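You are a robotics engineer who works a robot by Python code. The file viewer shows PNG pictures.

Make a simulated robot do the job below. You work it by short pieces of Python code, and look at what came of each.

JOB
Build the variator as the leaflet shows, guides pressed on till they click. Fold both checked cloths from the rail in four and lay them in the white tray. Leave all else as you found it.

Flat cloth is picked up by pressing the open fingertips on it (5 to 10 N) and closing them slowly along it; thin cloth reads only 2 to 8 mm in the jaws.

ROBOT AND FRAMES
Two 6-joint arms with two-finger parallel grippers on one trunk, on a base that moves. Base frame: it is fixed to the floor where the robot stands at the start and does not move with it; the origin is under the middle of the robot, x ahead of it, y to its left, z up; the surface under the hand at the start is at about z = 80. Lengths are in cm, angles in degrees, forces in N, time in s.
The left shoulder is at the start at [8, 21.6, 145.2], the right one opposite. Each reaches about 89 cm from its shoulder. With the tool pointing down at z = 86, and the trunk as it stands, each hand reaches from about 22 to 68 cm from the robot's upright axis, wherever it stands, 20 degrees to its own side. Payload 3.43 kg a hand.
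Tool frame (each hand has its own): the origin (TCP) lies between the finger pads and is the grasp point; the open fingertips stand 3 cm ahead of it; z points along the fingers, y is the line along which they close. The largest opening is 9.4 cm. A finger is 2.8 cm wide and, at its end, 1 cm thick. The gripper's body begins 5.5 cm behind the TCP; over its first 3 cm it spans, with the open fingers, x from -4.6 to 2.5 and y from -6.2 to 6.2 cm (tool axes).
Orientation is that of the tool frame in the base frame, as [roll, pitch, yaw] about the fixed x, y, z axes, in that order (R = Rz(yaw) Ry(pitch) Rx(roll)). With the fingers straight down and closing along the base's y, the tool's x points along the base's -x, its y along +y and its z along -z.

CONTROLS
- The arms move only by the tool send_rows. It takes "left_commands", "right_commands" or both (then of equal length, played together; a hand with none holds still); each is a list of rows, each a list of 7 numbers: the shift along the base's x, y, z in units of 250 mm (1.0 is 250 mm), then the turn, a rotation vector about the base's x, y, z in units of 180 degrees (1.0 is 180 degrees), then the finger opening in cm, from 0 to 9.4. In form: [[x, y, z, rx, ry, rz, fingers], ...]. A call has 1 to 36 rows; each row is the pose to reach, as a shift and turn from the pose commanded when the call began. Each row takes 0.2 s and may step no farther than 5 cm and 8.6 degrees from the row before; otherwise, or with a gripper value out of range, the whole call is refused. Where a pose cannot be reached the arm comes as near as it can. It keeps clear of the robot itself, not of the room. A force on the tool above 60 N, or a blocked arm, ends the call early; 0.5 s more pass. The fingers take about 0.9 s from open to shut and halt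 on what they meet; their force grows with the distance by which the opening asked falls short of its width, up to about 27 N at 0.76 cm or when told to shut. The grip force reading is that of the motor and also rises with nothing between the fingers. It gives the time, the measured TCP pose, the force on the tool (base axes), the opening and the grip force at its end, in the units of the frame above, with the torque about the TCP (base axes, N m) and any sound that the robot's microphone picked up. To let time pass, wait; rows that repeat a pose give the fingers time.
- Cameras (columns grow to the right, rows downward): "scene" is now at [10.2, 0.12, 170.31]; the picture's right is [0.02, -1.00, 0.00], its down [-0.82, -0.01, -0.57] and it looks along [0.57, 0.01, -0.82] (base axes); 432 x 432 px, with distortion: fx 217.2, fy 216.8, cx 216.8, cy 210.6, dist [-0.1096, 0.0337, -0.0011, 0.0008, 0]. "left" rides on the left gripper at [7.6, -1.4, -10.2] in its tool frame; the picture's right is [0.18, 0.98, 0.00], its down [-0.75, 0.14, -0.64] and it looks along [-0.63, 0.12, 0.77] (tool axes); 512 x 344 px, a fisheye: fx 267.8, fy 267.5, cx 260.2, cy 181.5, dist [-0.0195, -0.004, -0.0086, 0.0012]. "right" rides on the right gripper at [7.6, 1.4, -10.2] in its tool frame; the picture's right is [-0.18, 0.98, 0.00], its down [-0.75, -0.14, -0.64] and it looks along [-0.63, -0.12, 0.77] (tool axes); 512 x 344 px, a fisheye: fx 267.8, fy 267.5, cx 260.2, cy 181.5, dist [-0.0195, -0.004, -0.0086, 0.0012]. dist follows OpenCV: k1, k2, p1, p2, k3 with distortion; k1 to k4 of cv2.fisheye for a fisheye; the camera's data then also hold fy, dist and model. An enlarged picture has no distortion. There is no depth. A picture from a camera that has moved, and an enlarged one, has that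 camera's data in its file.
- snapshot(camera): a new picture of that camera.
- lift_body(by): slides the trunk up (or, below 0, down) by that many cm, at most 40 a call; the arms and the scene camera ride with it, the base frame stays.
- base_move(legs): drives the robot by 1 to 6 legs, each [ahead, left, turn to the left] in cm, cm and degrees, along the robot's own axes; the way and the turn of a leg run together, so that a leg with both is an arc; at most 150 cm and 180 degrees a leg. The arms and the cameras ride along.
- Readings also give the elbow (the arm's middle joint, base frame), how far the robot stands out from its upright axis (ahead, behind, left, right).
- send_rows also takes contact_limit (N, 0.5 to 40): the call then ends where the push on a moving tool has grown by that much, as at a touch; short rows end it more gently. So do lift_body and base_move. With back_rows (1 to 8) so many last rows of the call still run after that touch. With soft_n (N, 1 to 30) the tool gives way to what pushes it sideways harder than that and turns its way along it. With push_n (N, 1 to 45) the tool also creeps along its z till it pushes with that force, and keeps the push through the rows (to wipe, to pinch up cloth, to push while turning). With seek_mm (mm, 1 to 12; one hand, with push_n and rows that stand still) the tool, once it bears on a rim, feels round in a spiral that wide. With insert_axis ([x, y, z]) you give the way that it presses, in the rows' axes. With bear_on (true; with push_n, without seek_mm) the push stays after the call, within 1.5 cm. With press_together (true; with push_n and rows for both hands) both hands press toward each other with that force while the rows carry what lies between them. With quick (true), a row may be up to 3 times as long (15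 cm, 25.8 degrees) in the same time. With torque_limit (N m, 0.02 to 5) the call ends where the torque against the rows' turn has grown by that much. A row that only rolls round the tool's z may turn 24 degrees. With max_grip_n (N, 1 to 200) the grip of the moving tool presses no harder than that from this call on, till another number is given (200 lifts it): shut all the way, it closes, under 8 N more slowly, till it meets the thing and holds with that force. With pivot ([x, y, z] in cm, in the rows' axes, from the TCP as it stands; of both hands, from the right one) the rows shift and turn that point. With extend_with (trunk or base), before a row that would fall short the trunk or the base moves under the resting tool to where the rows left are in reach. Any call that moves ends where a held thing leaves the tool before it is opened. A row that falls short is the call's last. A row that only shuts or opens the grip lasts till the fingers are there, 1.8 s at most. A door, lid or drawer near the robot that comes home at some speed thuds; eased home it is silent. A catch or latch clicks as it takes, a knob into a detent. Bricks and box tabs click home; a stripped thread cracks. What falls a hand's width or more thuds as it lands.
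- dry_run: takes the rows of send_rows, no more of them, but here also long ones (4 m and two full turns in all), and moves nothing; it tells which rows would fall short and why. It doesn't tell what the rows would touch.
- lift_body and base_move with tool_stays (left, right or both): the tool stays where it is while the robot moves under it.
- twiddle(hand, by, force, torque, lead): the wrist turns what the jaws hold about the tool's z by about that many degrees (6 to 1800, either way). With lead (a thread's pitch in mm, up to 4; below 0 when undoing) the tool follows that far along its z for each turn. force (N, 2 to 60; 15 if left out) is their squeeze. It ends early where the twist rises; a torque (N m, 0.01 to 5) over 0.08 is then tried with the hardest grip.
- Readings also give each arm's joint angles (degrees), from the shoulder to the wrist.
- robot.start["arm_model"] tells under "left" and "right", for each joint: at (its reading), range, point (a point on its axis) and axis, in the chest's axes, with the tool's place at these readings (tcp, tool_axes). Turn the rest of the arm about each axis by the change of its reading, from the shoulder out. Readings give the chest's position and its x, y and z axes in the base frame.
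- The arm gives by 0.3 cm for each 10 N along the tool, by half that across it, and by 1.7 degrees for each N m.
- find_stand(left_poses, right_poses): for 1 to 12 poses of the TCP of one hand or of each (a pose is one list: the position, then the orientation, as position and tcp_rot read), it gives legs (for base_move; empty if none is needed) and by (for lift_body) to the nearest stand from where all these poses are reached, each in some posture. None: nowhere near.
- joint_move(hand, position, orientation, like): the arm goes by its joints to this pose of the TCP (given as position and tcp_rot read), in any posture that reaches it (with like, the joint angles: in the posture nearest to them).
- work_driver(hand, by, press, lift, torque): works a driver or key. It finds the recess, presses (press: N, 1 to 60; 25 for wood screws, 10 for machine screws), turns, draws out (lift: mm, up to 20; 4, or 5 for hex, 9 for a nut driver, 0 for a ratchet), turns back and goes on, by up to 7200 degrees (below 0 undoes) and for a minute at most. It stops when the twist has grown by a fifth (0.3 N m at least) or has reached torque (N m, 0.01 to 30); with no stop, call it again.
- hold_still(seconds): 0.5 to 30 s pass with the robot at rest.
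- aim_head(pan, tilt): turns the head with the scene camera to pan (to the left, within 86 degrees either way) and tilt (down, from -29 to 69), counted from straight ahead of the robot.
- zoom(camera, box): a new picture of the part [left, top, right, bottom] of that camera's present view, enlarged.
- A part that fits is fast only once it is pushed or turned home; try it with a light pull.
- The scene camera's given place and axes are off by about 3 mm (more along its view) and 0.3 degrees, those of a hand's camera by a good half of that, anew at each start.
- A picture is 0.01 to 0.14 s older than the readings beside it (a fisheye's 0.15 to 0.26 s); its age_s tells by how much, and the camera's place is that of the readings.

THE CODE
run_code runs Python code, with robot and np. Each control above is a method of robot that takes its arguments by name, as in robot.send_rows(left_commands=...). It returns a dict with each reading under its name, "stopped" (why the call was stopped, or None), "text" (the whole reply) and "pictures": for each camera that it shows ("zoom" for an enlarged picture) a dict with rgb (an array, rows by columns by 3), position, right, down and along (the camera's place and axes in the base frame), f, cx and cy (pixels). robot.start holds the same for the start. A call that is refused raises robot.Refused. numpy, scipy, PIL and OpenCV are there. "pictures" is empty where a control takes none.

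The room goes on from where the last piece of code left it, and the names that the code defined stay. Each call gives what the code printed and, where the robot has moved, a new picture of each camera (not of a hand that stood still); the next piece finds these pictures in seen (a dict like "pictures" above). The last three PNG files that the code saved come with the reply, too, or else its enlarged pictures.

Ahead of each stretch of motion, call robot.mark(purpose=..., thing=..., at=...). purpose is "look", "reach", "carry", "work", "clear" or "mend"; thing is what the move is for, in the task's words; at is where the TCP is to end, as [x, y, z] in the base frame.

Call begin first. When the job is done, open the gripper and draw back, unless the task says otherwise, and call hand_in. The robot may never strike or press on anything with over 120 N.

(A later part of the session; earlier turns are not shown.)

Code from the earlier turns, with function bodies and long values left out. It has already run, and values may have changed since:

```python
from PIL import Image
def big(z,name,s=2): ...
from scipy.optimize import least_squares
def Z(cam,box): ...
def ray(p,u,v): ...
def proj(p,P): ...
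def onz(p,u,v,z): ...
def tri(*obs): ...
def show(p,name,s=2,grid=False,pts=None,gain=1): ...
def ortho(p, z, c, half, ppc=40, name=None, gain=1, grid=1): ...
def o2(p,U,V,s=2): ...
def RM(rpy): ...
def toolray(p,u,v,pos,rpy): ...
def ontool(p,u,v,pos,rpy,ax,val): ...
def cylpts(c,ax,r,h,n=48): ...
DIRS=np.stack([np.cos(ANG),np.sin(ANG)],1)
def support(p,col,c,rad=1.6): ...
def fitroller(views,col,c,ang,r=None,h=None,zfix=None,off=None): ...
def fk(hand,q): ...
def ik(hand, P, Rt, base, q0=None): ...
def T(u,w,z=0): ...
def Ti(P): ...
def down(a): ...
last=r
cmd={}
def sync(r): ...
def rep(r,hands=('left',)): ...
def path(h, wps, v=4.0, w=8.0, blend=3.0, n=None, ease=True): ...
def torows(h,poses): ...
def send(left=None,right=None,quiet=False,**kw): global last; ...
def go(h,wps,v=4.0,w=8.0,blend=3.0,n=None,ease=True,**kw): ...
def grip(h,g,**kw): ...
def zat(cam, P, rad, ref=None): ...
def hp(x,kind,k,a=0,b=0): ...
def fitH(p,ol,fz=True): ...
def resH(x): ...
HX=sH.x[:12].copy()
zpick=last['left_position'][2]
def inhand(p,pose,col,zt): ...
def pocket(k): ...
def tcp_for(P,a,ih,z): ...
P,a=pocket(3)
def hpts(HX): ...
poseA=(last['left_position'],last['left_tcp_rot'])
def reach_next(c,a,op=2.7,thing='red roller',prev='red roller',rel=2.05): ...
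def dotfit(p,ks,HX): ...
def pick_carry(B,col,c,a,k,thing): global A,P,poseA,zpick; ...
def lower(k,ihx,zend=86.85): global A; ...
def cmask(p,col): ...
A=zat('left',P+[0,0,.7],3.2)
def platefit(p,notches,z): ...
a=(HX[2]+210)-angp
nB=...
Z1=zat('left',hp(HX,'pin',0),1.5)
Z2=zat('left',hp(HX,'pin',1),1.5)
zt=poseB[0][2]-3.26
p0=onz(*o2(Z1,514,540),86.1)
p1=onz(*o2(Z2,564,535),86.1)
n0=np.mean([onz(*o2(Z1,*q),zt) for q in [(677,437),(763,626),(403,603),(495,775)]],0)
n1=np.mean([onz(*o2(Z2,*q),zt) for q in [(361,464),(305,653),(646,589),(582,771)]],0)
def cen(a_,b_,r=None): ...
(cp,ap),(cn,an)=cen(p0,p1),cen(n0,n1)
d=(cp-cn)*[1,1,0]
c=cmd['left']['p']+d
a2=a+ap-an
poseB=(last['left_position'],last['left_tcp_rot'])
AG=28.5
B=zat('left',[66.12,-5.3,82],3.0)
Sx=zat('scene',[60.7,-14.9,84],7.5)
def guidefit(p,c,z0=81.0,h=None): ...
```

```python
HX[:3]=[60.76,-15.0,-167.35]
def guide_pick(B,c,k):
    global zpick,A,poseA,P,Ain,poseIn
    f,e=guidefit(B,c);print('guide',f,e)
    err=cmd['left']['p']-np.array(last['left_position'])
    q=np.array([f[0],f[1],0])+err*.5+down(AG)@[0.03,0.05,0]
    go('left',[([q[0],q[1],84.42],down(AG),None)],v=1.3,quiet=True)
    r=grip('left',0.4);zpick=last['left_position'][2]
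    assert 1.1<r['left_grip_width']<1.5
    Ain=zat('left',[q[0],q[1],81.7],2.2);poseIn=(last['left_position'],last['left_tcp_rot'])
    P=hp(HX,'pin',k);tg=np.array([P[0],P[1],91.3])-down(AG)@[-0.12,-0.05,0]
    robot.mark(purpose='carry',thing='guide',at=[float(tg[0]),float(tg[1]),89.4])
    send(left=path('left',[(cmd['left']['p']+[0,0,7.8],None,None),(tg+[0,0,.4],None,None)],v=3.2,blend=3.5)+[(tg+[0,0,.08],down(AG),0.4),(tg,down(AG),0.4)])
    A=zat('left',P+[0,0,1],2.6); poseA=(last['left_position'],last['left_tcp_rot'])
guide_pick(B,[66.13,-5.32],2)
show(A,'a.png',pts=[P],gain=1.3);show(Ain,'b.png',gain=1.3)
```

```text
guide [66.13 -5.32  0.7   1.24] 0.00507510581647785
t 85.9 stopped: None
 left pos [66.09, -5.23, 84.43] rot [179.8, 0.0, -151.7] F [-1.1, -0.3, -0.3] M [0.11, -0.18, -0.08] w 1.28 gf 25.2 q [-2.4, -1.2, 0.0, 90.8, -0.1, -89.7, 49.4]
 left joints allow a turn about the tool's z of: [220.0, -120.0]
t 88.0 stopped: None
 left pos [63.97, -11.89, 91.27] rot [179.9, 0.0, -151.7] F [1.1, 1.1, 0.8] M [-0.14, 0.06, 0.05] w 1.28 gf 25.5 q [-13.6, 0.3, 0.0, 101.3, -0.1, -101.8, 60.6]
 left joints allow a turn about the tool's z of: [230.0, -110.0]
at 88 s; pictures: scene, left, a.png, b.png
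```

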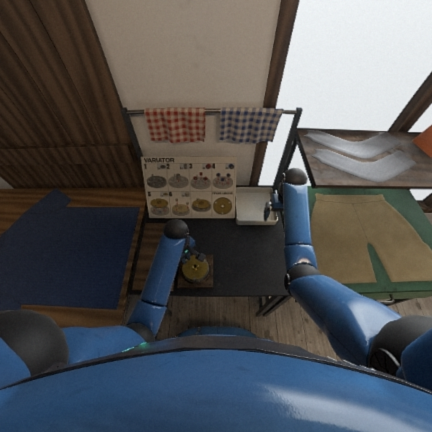

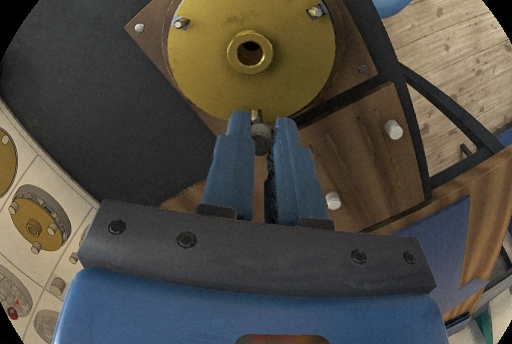

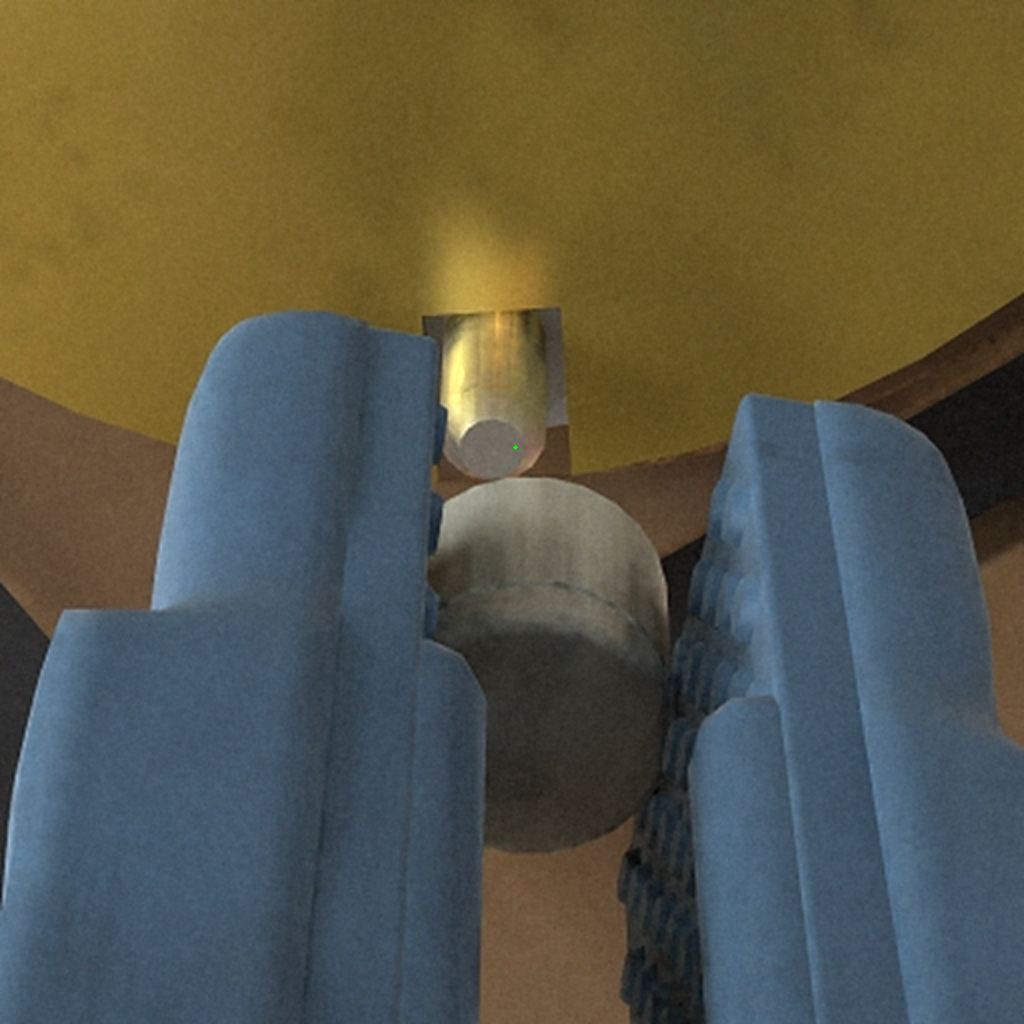

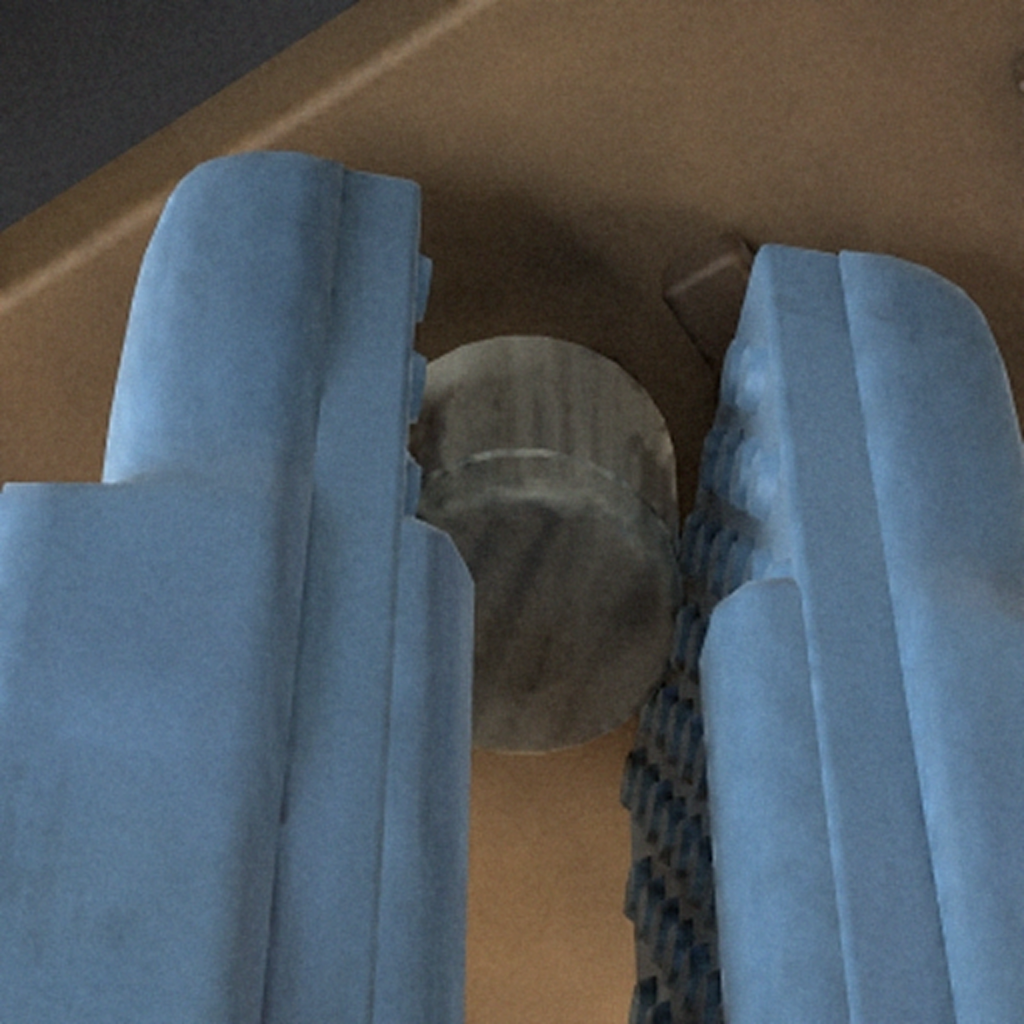

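```python
def guide_align(pin,ring):
    zb=poseA[0][2]-(zpick-81.0)
    Q=np.array([onz(*o2(A,*q),zb) for q in ring])
    c0=np.array(poseA[0][:2])
    s=least_squares(lambda x:np.linalg.norm(Q[:,:2]-x,axis=1)-0.70,c0)
    g=np.r_[s.x,zb];pp=onz(*o2(A,*pin),86.1)
    print('guide in tool',RM(poseA[1]).T@(g-np.array(poseA[0])),s.fun,'pin',pp,'corr',(pp-g)[:2])
    return (pp-g)*[1,1,0]
d=guide_align((491,448),[(525,478),(567,482),(603,498),(634,524),(656,556),(462,492)])
c=cmd['left']['p']+d
r=go('left',[([c[0],c[1],90.0],None,None),([c[0],c[1],88.7],None,None)],v=0.5,blend=.3,contact_limit=7)
A=zat('left',P,2.6);show(A,'a.png',pts=[P],gain=1.3)
```

```text
guide in tool [-0.06 -0.03  3.43] [-0.  0. -0. -0.  0.  0.] pin [ 64.18 -12.03  86.1 ] corr [ 0.15 -0.14]
t 89.7 stopped: None
 left pos [64.11, -12.04, 88.79] rot [179.8, 0.0, -151.7] F [-0.9, 2.8, 4.7] M [-0.26, -0.19, 0.12] w 1.28 gf 24.7 q [-13.7, 0.5, 0.0, 96.7, -0.1, -97.3, 60.7]
 left joints allow a turn about the tool's z of: [230.0, -110.0]
at 90 s; pictures: scene, left, a.png
```

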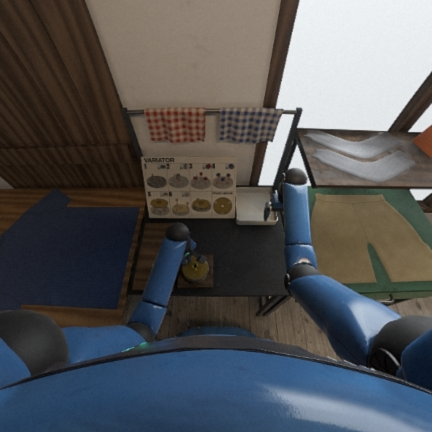

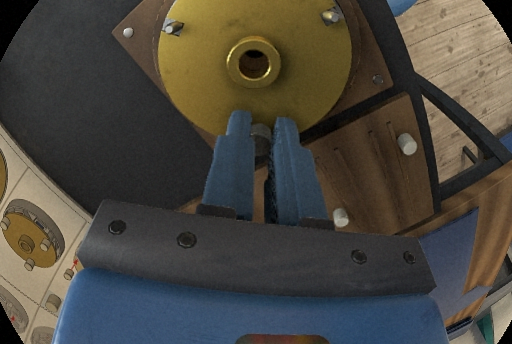

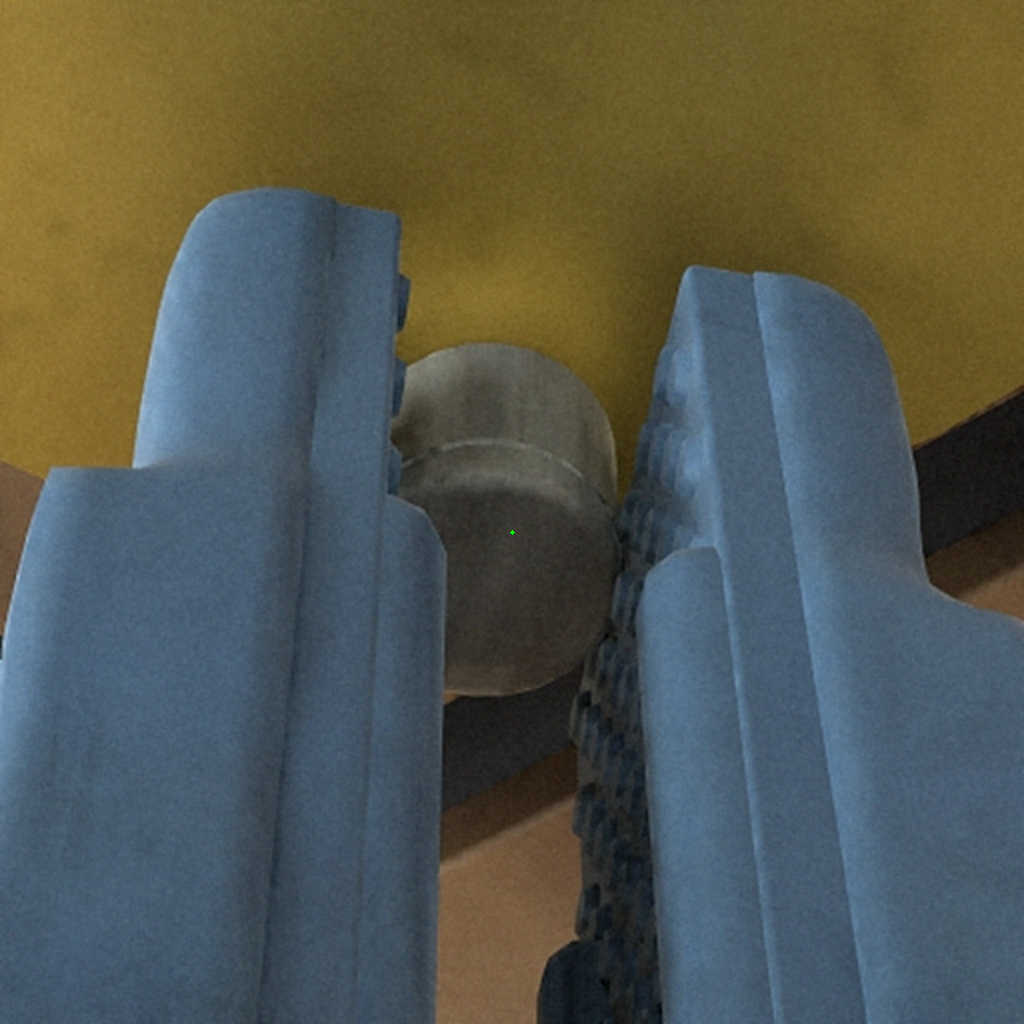

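```python
robot.mark(purpose='work',thing='guide',at=[64.11,-12.04,88.5])
r=send(left=[(cmd['left']['p'],cmd['left']['R'],0.4)]*5,push_n=20)
A=zat('left',P,2.6);show(A,'a.png',pts=[P],gain=1.3)
```

```text
t 90.9 stopped: None
 left pos [64.27, -11.95, 88.53] rot [180.0, 0.5, -151.6] F [2.3, 6.0, 19.8] M [0.12, -0.07, 0.0] w 1.28 gf 24.9 q [-13.7, 0.6, 0.0, 96.0, -0.4, -96.4, 60.6]
 left joints allow a turn about the tool's z of: [230.0, -110.0]
 heard: snap
at 91 s; pictures: scene, a.png
```

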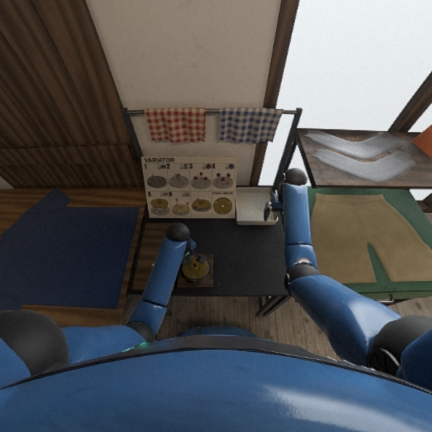

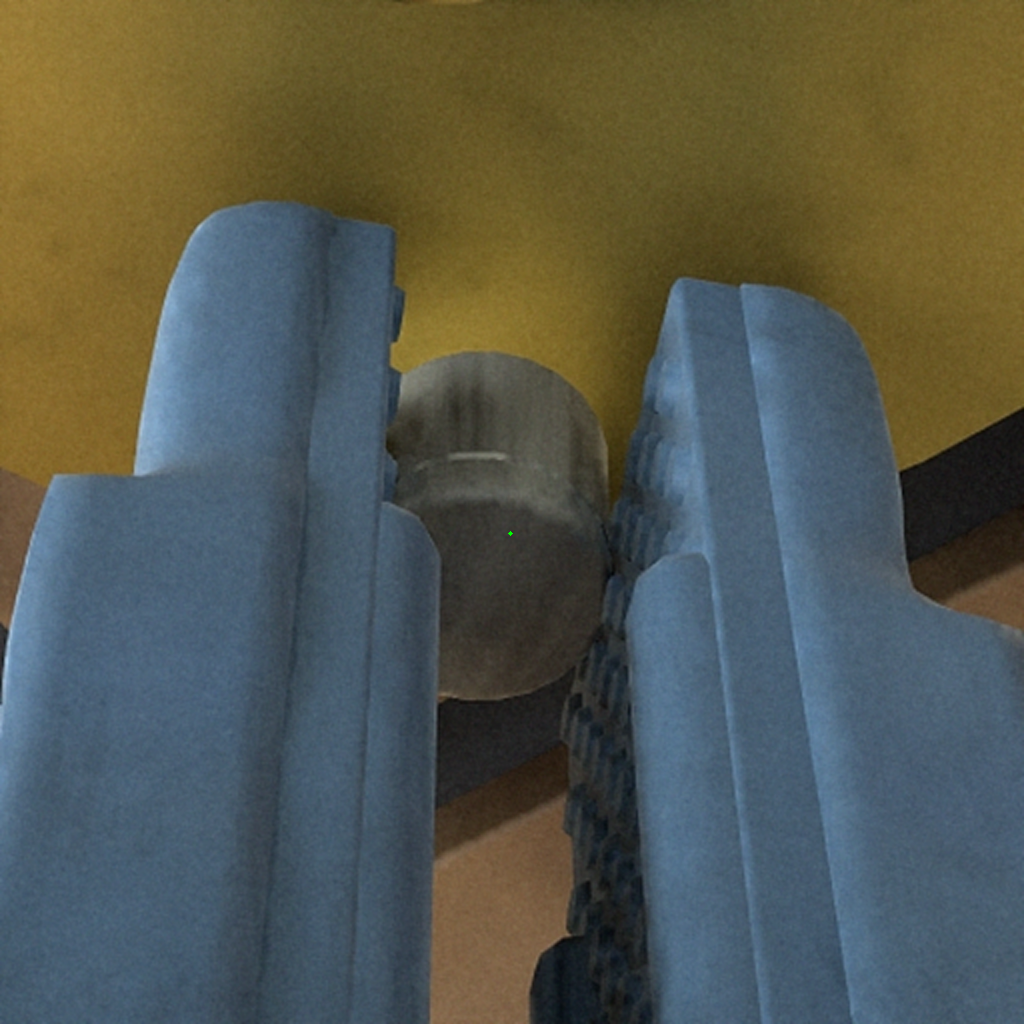

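```python
c=cmd['left']['p'].copy()
r=send(left=[(c+[0,0,.2],cmd['left']['R'],0.4),(c+[0,0,.4],cmd['left']['R'],0.4)])
A=zat('left',P+[-2,-1.5,0],5);show(A,'a.png',pts=[hp(HX,'pin',k) for k in range(3)],gain=1.3)
```

```text
t 91.7 stopped: None
 left pos [64.18, -12.01, 88.59] rot [180.0, 0.4, -151.6] F [-0.1, 2.3, 10.0] M [0.31, -0.29, -0.01] w 1.28 gf 24.8 q [-13.7, 0.4, 0.0, 96.4, -0.3, -96.7, 60.7]
 left joints allow a turn about the tool's z of: [230.0, -110.0]
at 92 s; pictures: scene, a.png
```

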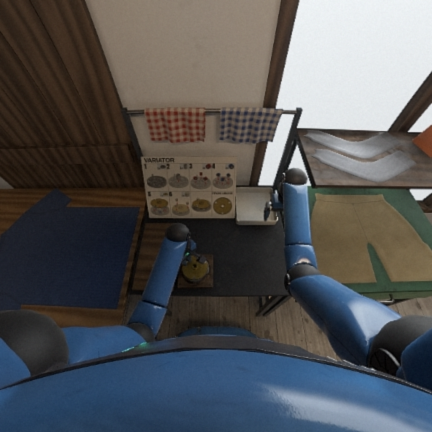

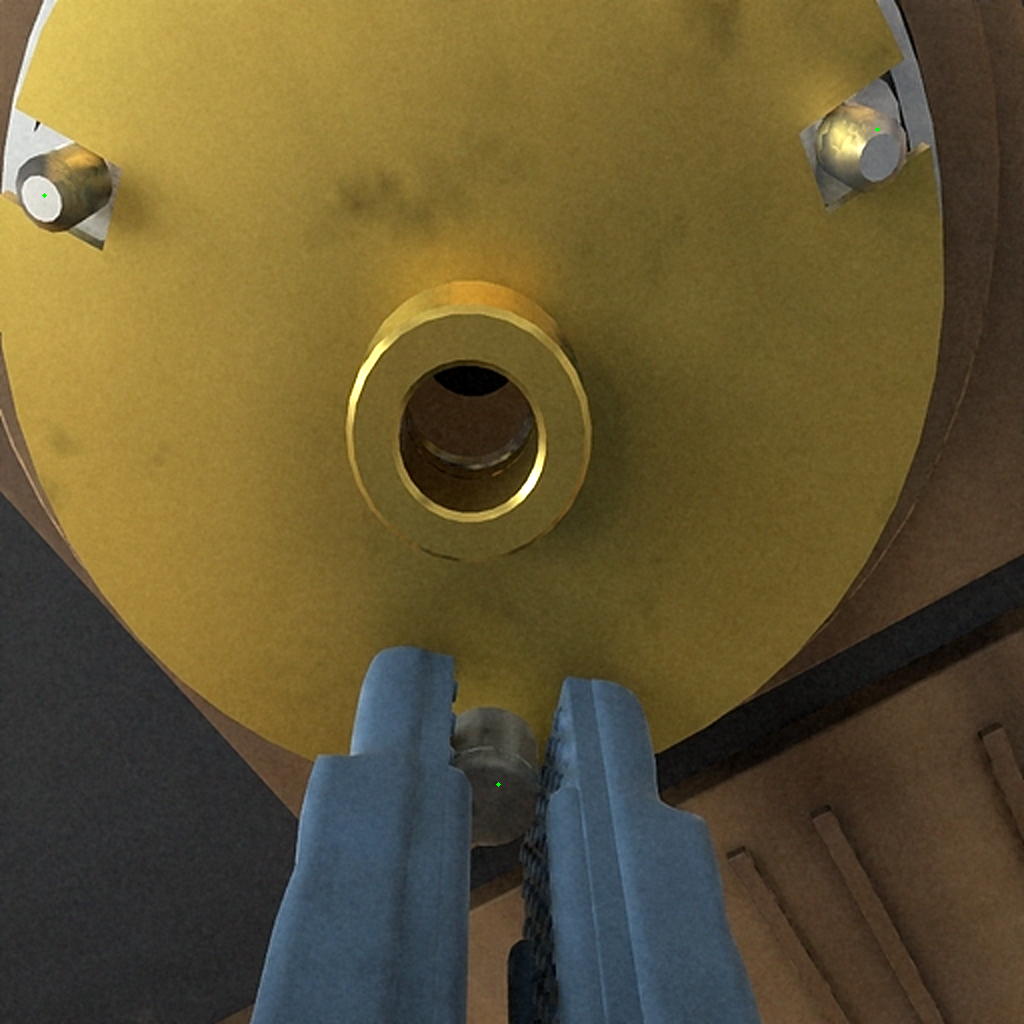

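```python
c=cmd['left']['p'].copy()
r=send(left=[(c+[0,0,.3],cmd['left']['R'],0.4),(c+[0,0,.6],cmd['left']['R'],0.4)])
A2=zat('left',P+[-2,-1.5,0],5);show(A2,'a.png',pts=[hp(HX,'pin',k) for k in range(3)],gain=1.3)
```

```text
t 92.9 stopped: None
 left pos [64.08, -12.05, 88.68] rot [179.8, -0.1, -151.7] F [-1.8, -0.8, -3.5] M [0.1, -0.16, -0.05] w 1.28 gf 25.0 q [-13.8, 0.4, 0.0, 96.7, -0.1, -97.3, 60.7]
 left joints allow a turn about the tool's z of: [230.0, -110.0]
at 93 s; pictures: scene, a.png
```

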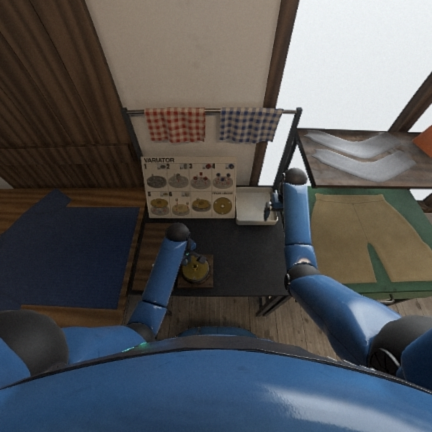

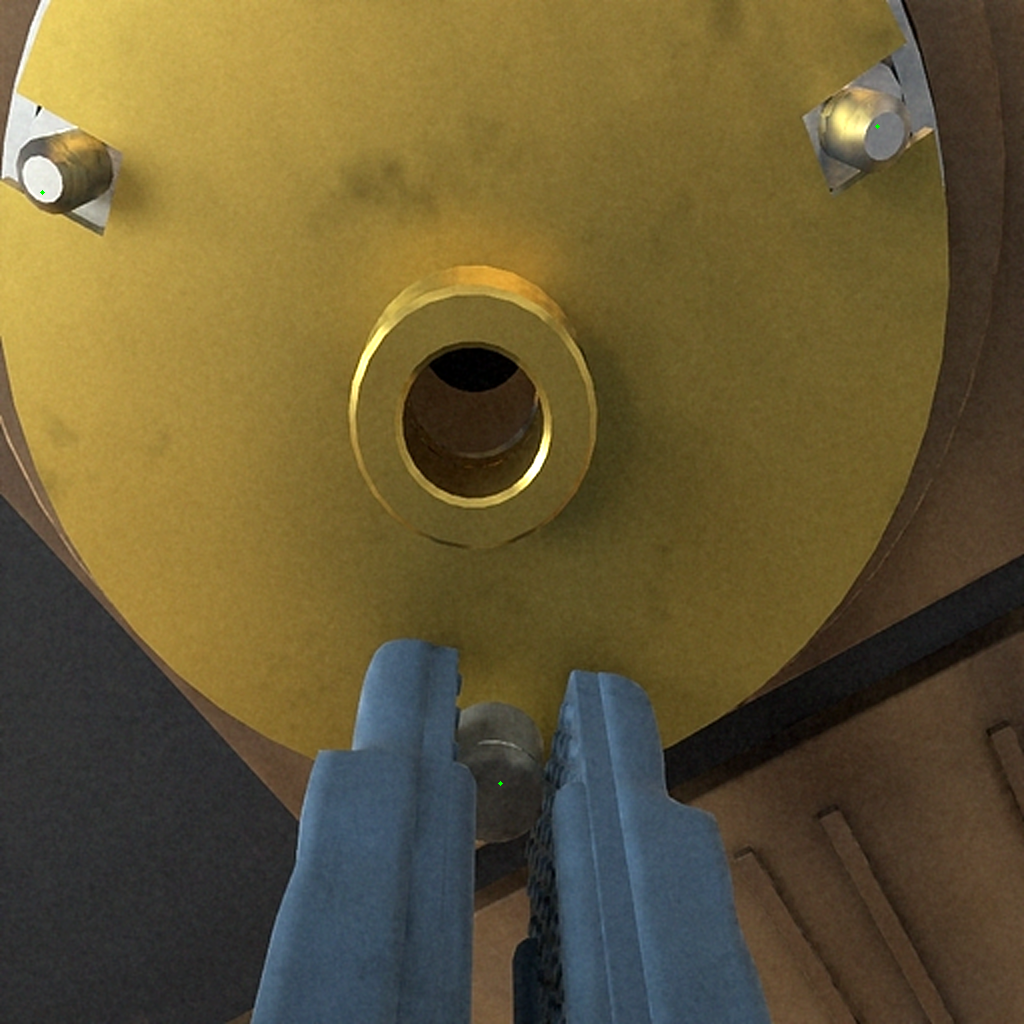

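```python
def guide_next(c):
    robot.mark(purpose='clear',thing='guide',at=[float(cmd['left']['p'][0]),float(cmd['left']['p'][1]),91.5])
    r=grip('left',2.2,quiet=True);cmd['left']['p']=np.array(r['left_position']);cmd['left']['R']=RM(r['left_tcp_rot'])
    p0=cmd['left']['p'].copy();c=np.array([c[0],c[1],0.])
    robot.mark(purpose='reach',thing='guide',at=[float(c[0]),float(c[1]),84.4])
    return send(left=path('left',[([p0[0],p0[1],92.3],None,None),(c+[0,0,91],down(AG),2.5),(c+[0,0,87.1],None,None)],v=3.5,blend=2.0)+[(c+[0,0,87],down(AG),2.5)])
guide_next([68.0,1.55])
B=zat('left',[68,1.55,82],3.0);Sx=zat('scene',[60.7,-14.9,84],7.5);show(Sx,'b.png',gain=1.4)
HX[:3]=[60.8,-15.05,-166.3]
guide_pick(B,[68,1.55],1)
show(A,'a.png',pts=[P],gain=1.3)
```

```text
t 95.9 stopped: None
 left pos [68.02, 1.56, 87.04] rot [-179.9, 0.0, -151.7] F [-1.1, -1.2, 2.1] M [0.33, -0.26, -0.05] w 2.48 gf 0.0 q [9.4, -1.5, 0.0, 95.8, 0.1, -94.2, 37.5]
 left joints allow a turn about the tool's z of: [210.0, -130.0]
guide [68.03  1.52  0.7   1.24] 0.011372432225999297
t 97.6 stopped: None
 left pos [67.94, 1.62, 84.43] rot [-179.8, 0.1, -151.7] F [0.4, 0.2, 0.9] M [0.1, -0.03, -0.14] w 1.32 gf 25.9 q [9.5, -1.4, 0.0, 91.0, 0.1, -89.3, 37.4]
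 left joints allow a turn about the tool's z of: [210.0, -130.0]
t 100.6 stopped: None
 left pos [61.77, -19.4, 91.23] rot [-179.8, 0.1, -151.7] F [-0.3, 0.7, 2.4] M [-0.02, -0.15, -0.07] w 1.32 gf 25.1 q [-24.9, 4.7, 0.0, 96.2, 0.0, -100.7, 71.8]
 left joints allow a turn about the tool's z of: [240.0, -100.0]
at 101 s; pictures: scene, left, b.png, a.png
```

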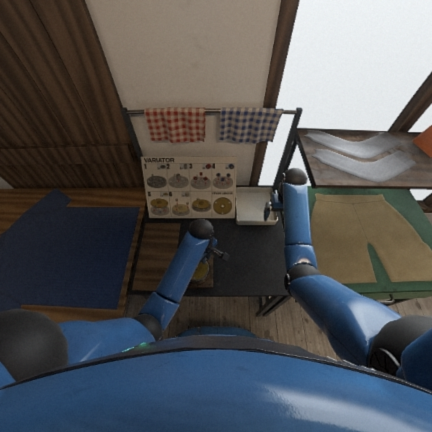

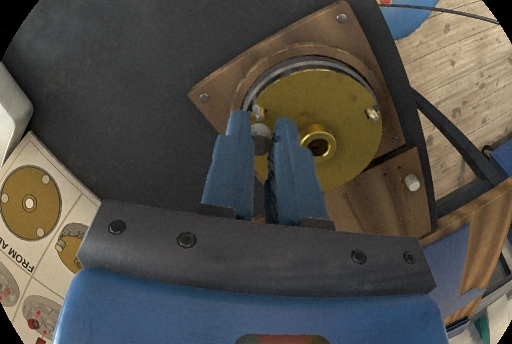

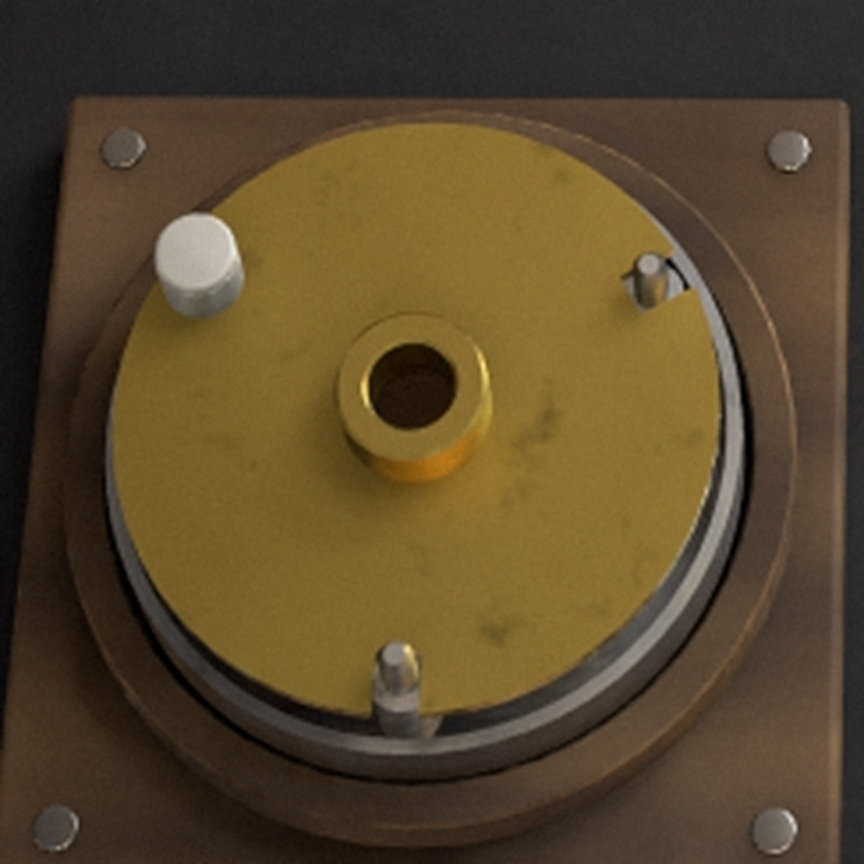

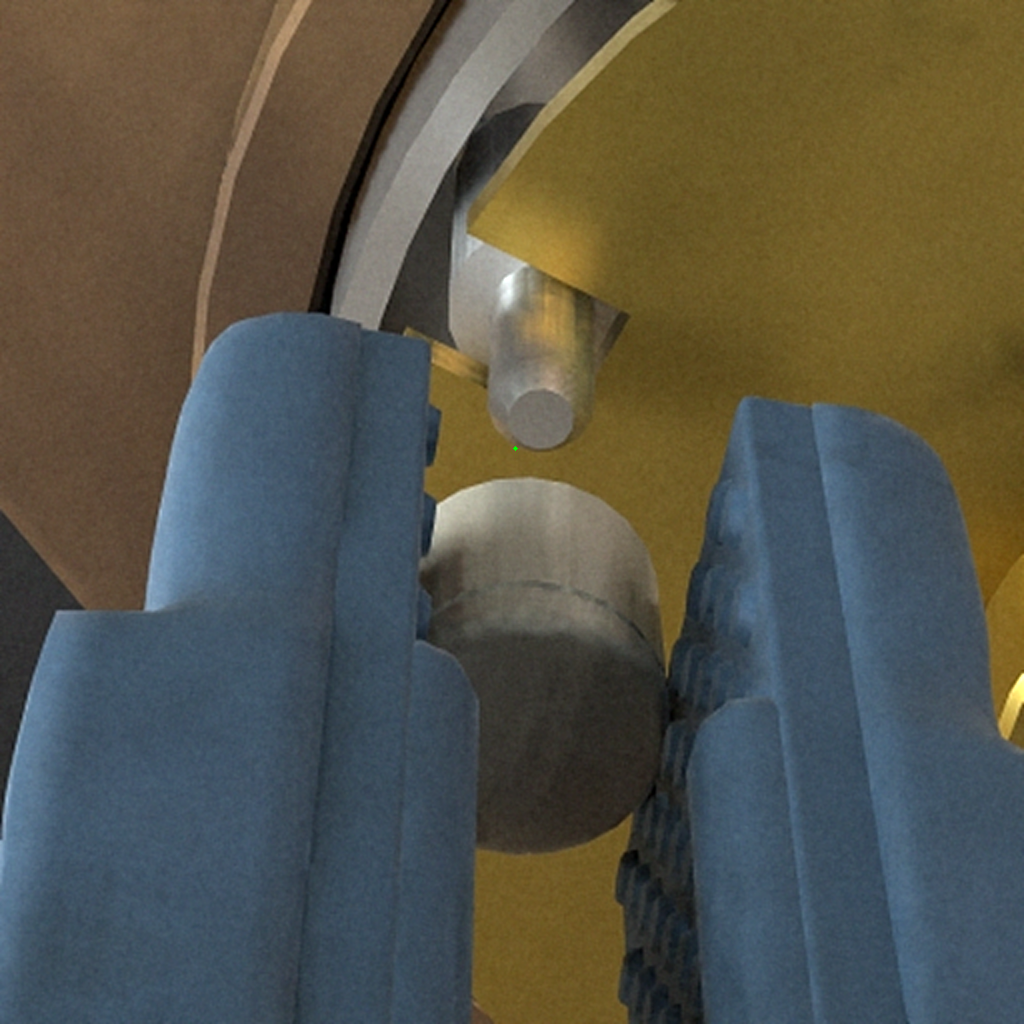

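```python
d=guide_align((541,419),[(522,478),(565,483),(600,500),(628,524),(650,558),(458,492)])
c=cmd['left']['p']+d
r=go('left',[([c[0],c[1],90.0],None,None),([c[0],c[1],88.75],None,None)],v=0.5,blend=.3,contact_limit=8)
def guide_press():
    c=cmd['left']['p'].copy();R=cmd['left']['R']
    robot.mark(purpose='work',thing='guide',at=[float(c[0]),float(c[1]),88.5])
    r=send(left=[(np.array([c[0],c[1],z]),R,0.4) for z in (88.5,88.25,88.0,87.8)])
    return r,c,R
if r['left_position'][2]<89.1:
    r,c,R=guide_press()
    if 'snap' in r['text'] or 'click' in r['text']:
        r=send(left=[(np.array([c[0],c[1],z]),R,0.4) for z in (88.3,88.65,88.82)])
A=zat('left',P,3.5);show(A,'a.png',gain=1.3)
```

```text
guide in tool [-0.05 -0.04  3.43] [-0.    0.01 -0.   -0.   -0.   -0.  ] pin [ 61.65 -19.45  86.1 ] corr [-0.19 -0.03]
t 102.3 stopped: None
 left pos [61.59, -19.45, 88.8] rot [-179.8, 0.1, -151.7] F [1.0, 1.9, 1.5] M [-0.02, 0.1, 0.03] w 1.32 gf 25.6 q [-25.1, 4.3, 0.0, 92.2, -0.1, -96.4, 72.0]
 left joints allow a turn about the tool's z of: [240.0, -100.0]
t 103.2 stopped: None
 left pos [61.56, -19.73, 88.52] rot [-179.4, 0.2, -151.8] F [-0.5, -1.4, 15.5] M [-0.1, 0.16, -0.08] w 1.32 gf 25.4 q [-25.3, 4.5, 0.0, 91.5, 0.0, -95.3, 72.1]
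 left joints allow a turn about the tool's z of: [240.0, -100.0]
at 103 s; pictures: scene, left, a.png
```

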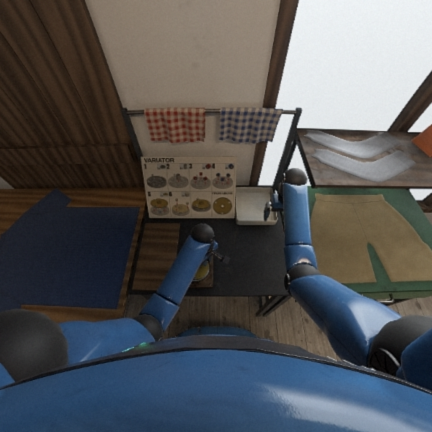

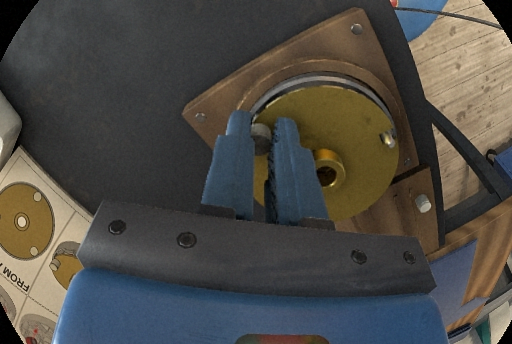

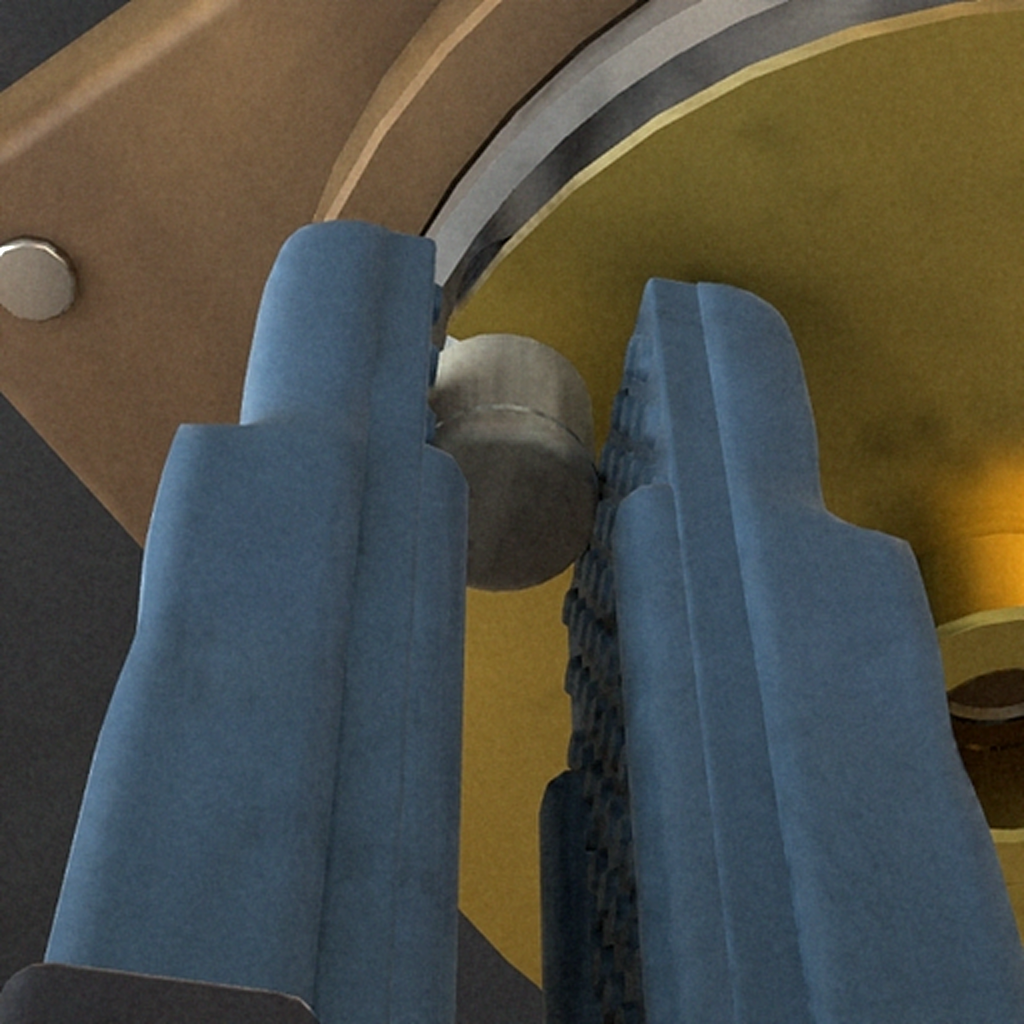

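```python
r=send(left=[(np.array([c[0],c[1],z]),R,0.4) for z in (87.65,87.5,87.4)])
if 'snap' in r['text'] or 'click' in r['text']:
    r=send(left=[(np.array([c[0],c[1],z]),R,0.4) for z in (88.0,88.5,88.8)])
A=zat('left',P,3.5);show(A,'a.png',gain=1.3)
```

```text
t 104.1 stopped: None
 left pos [61.61, -19.8, 88.28] rot [-179.1, 0.3, -151.8] F [-1.5, -3.1, 19.9] M [-0.02, -0.11, -0.14] w 1.34 gf 26.3 q [-25.3, 4.5, 0.0, 91.0, 0.1, -94.6, 72.1]
 left joints allow a turn about the tool's z of: [240.0, -100.0]
at 104 s; pictures: scene, a.png
```

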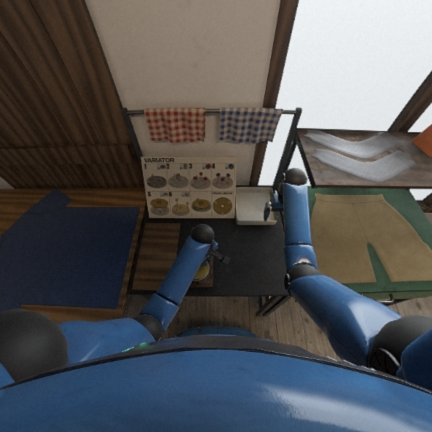

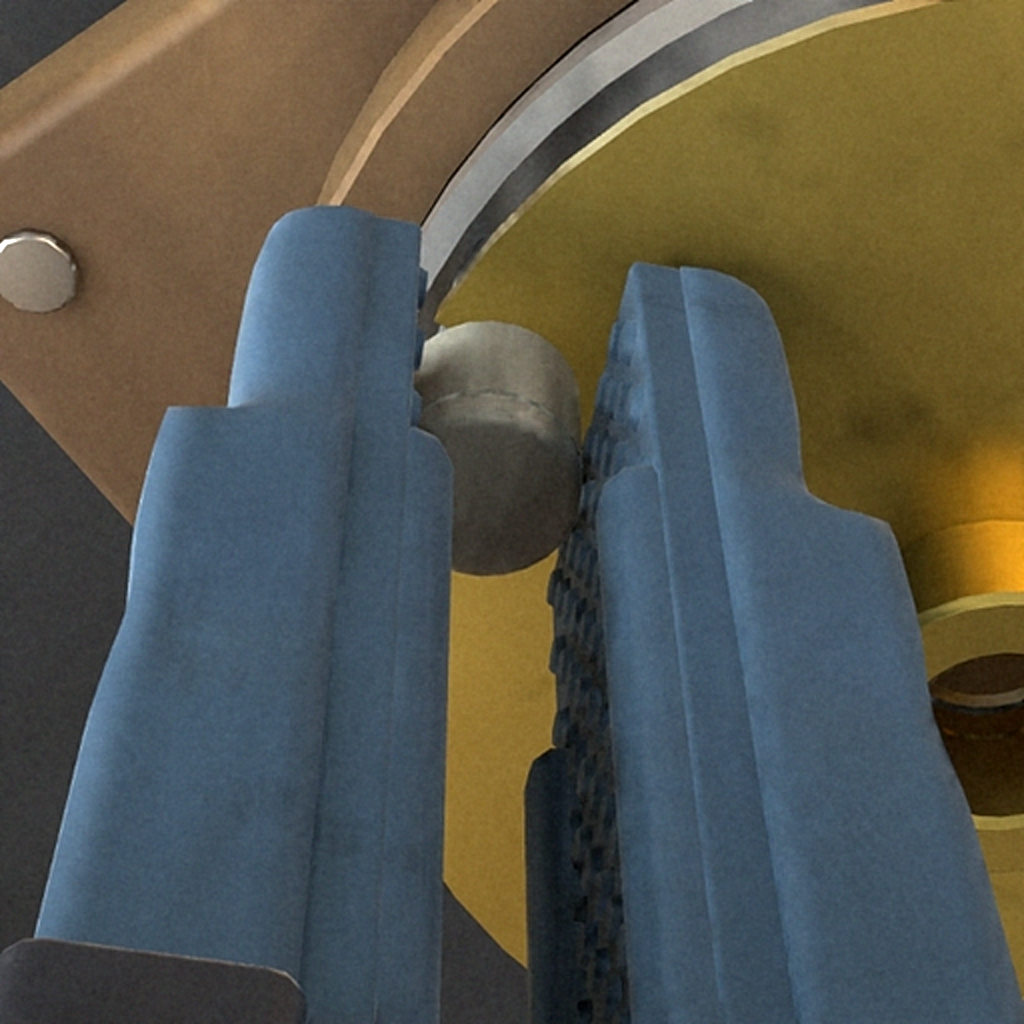

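```python
Sx=zat('scene',[60.7,-14.9,84],7.5);show(Sx,'b.png',gain=1.4)
HX[:3]=[60.76,-15.0,-168.3]
A=zat('left',[60.7,-14.9,85],8);show(A,'a.png',gain=1.3,pts=[hp(HX,'pin',k) for k in range(3)])
print(last['text'])
```

```text
time_s: 104.1
left_position: [61.61, -19.8, 88.28]
left_tcp_rot: [-179.1, 0.3, -151.8]
left_ft_force: [-1.5, -3.1, 19.9]
left_moment: [-0.02, -0.11, -0.14]
left_grip_width: 1.34
left_gripper_force: 26.3
left_joint angles: [-25.3, 4.5, 0.0, 91.0, 0.1, -94.6, 72.1]
left_elbow: [38.5, 2.6, 109.4]
right_position: [66.33, -52.1, 98.77]
right_tcp_rot: [179.9, 0.1, 161.2]
right_ft_force: [-0.5, 1.3, 0.5]
right_moment: [-0.13, -0.14, 0.11]
right_grip_width: 9.4
right_gripper_force: 0.1
right_joint angles: [3.0, 24.6, 0.0, 81.9, 0.1, -106.4, -2.7]
right_elbow: [37.1, -40.5, 113.8]
left joints allow a turn about the tool's z of: [240.0, -100.0]
trunk travel left (down, up): [-78.4, 5.6]
robot x, y, heading: [19.42, -10.72, -18.5]
stands out: [62.0, 38.0, 35.0, 38.0]
chest position: [19.12, -10.78, 145.22]
chest axes: [[0.9478, -0.319, 0.0012], [0.319, 0.9478, 0.0007], [-0.0013, -0.0003, 1.0]]
head pan, tilt: [1.0, 55.6]
at 104 s; pictures: b.png, a.png
```

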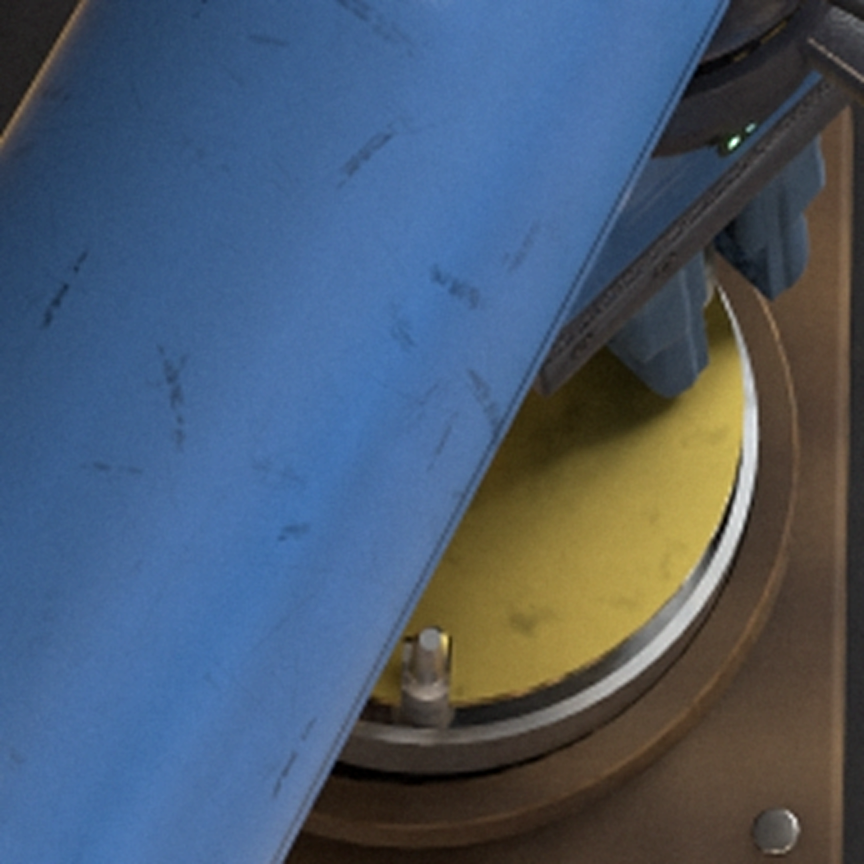

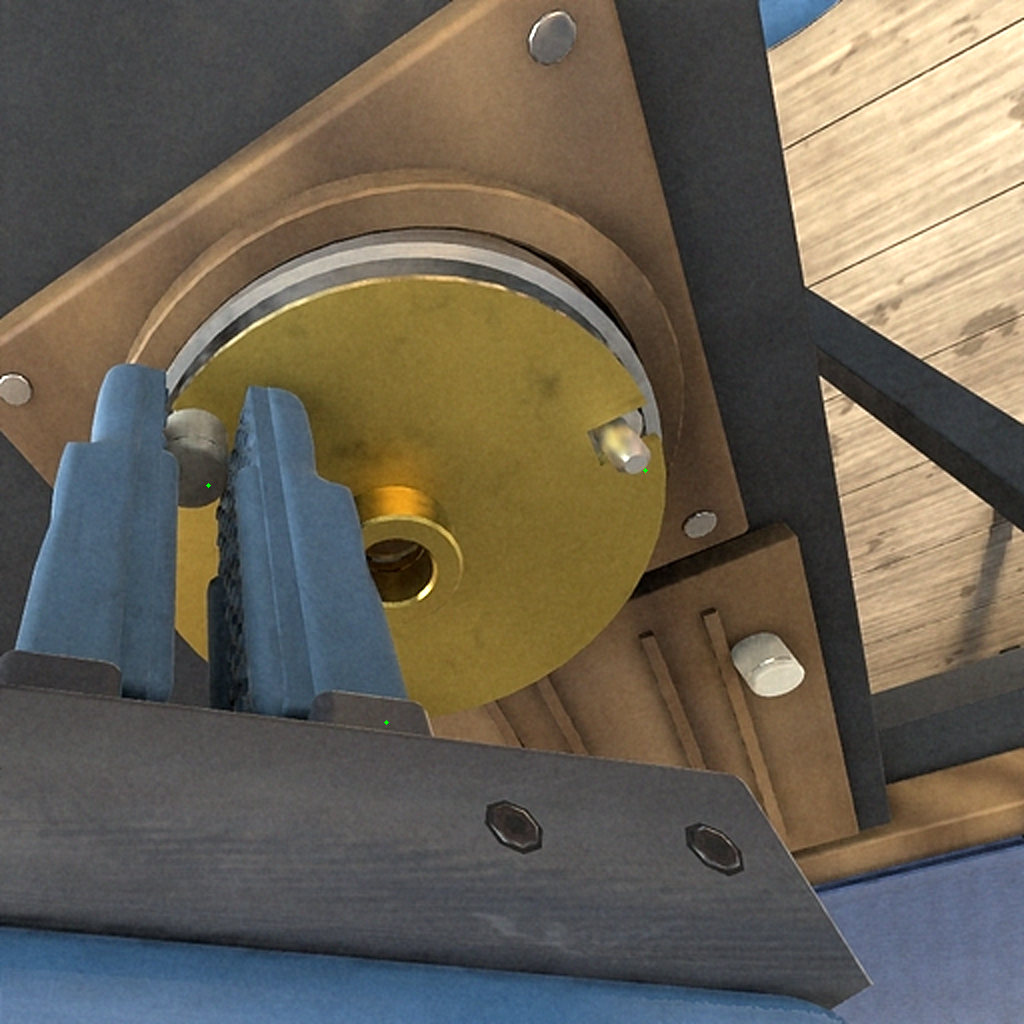

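```python
robot.mark(purpose='mend',thing='guide',at=[float(c[0]),float(c[1]),88.8])
r=send(left=[(np.array([c[0],c[1],z]),R,0.4) for z in (87.9,88.4,88.7,88.8)])
Sx=zat('scene',[60.7,-14.9,84],7.5);show(Sx,'b.png',gain=1.4)
A=zat('left',[60.7,-14.9,85],8);show(A,'a.png',gain=1.3,pts=[hp(HX,'pin',k) for k in range(3)])
A2=zat('left',[61.6,-19.45,85.5],2);show(A2,'c.png',gain=1.3)
```

```text
t 105.2 stopped: None
 left pos [61.54, -19.46, 88.77] rot [-179.8, 0.1, -151.7] F [-0.9, 0.4, 0.7] M [0.04, -0.11, -0.21] w 1.32 gf 25.2 q [-25.2, 4.3, 0.0, 92.3, -0.1, -96.3, 72.1]
 left joints allow a turn about the tool's z of: [240.0, -100.0]
at 105 s; pictures: scene, left, b.png, a.png, c.png
```

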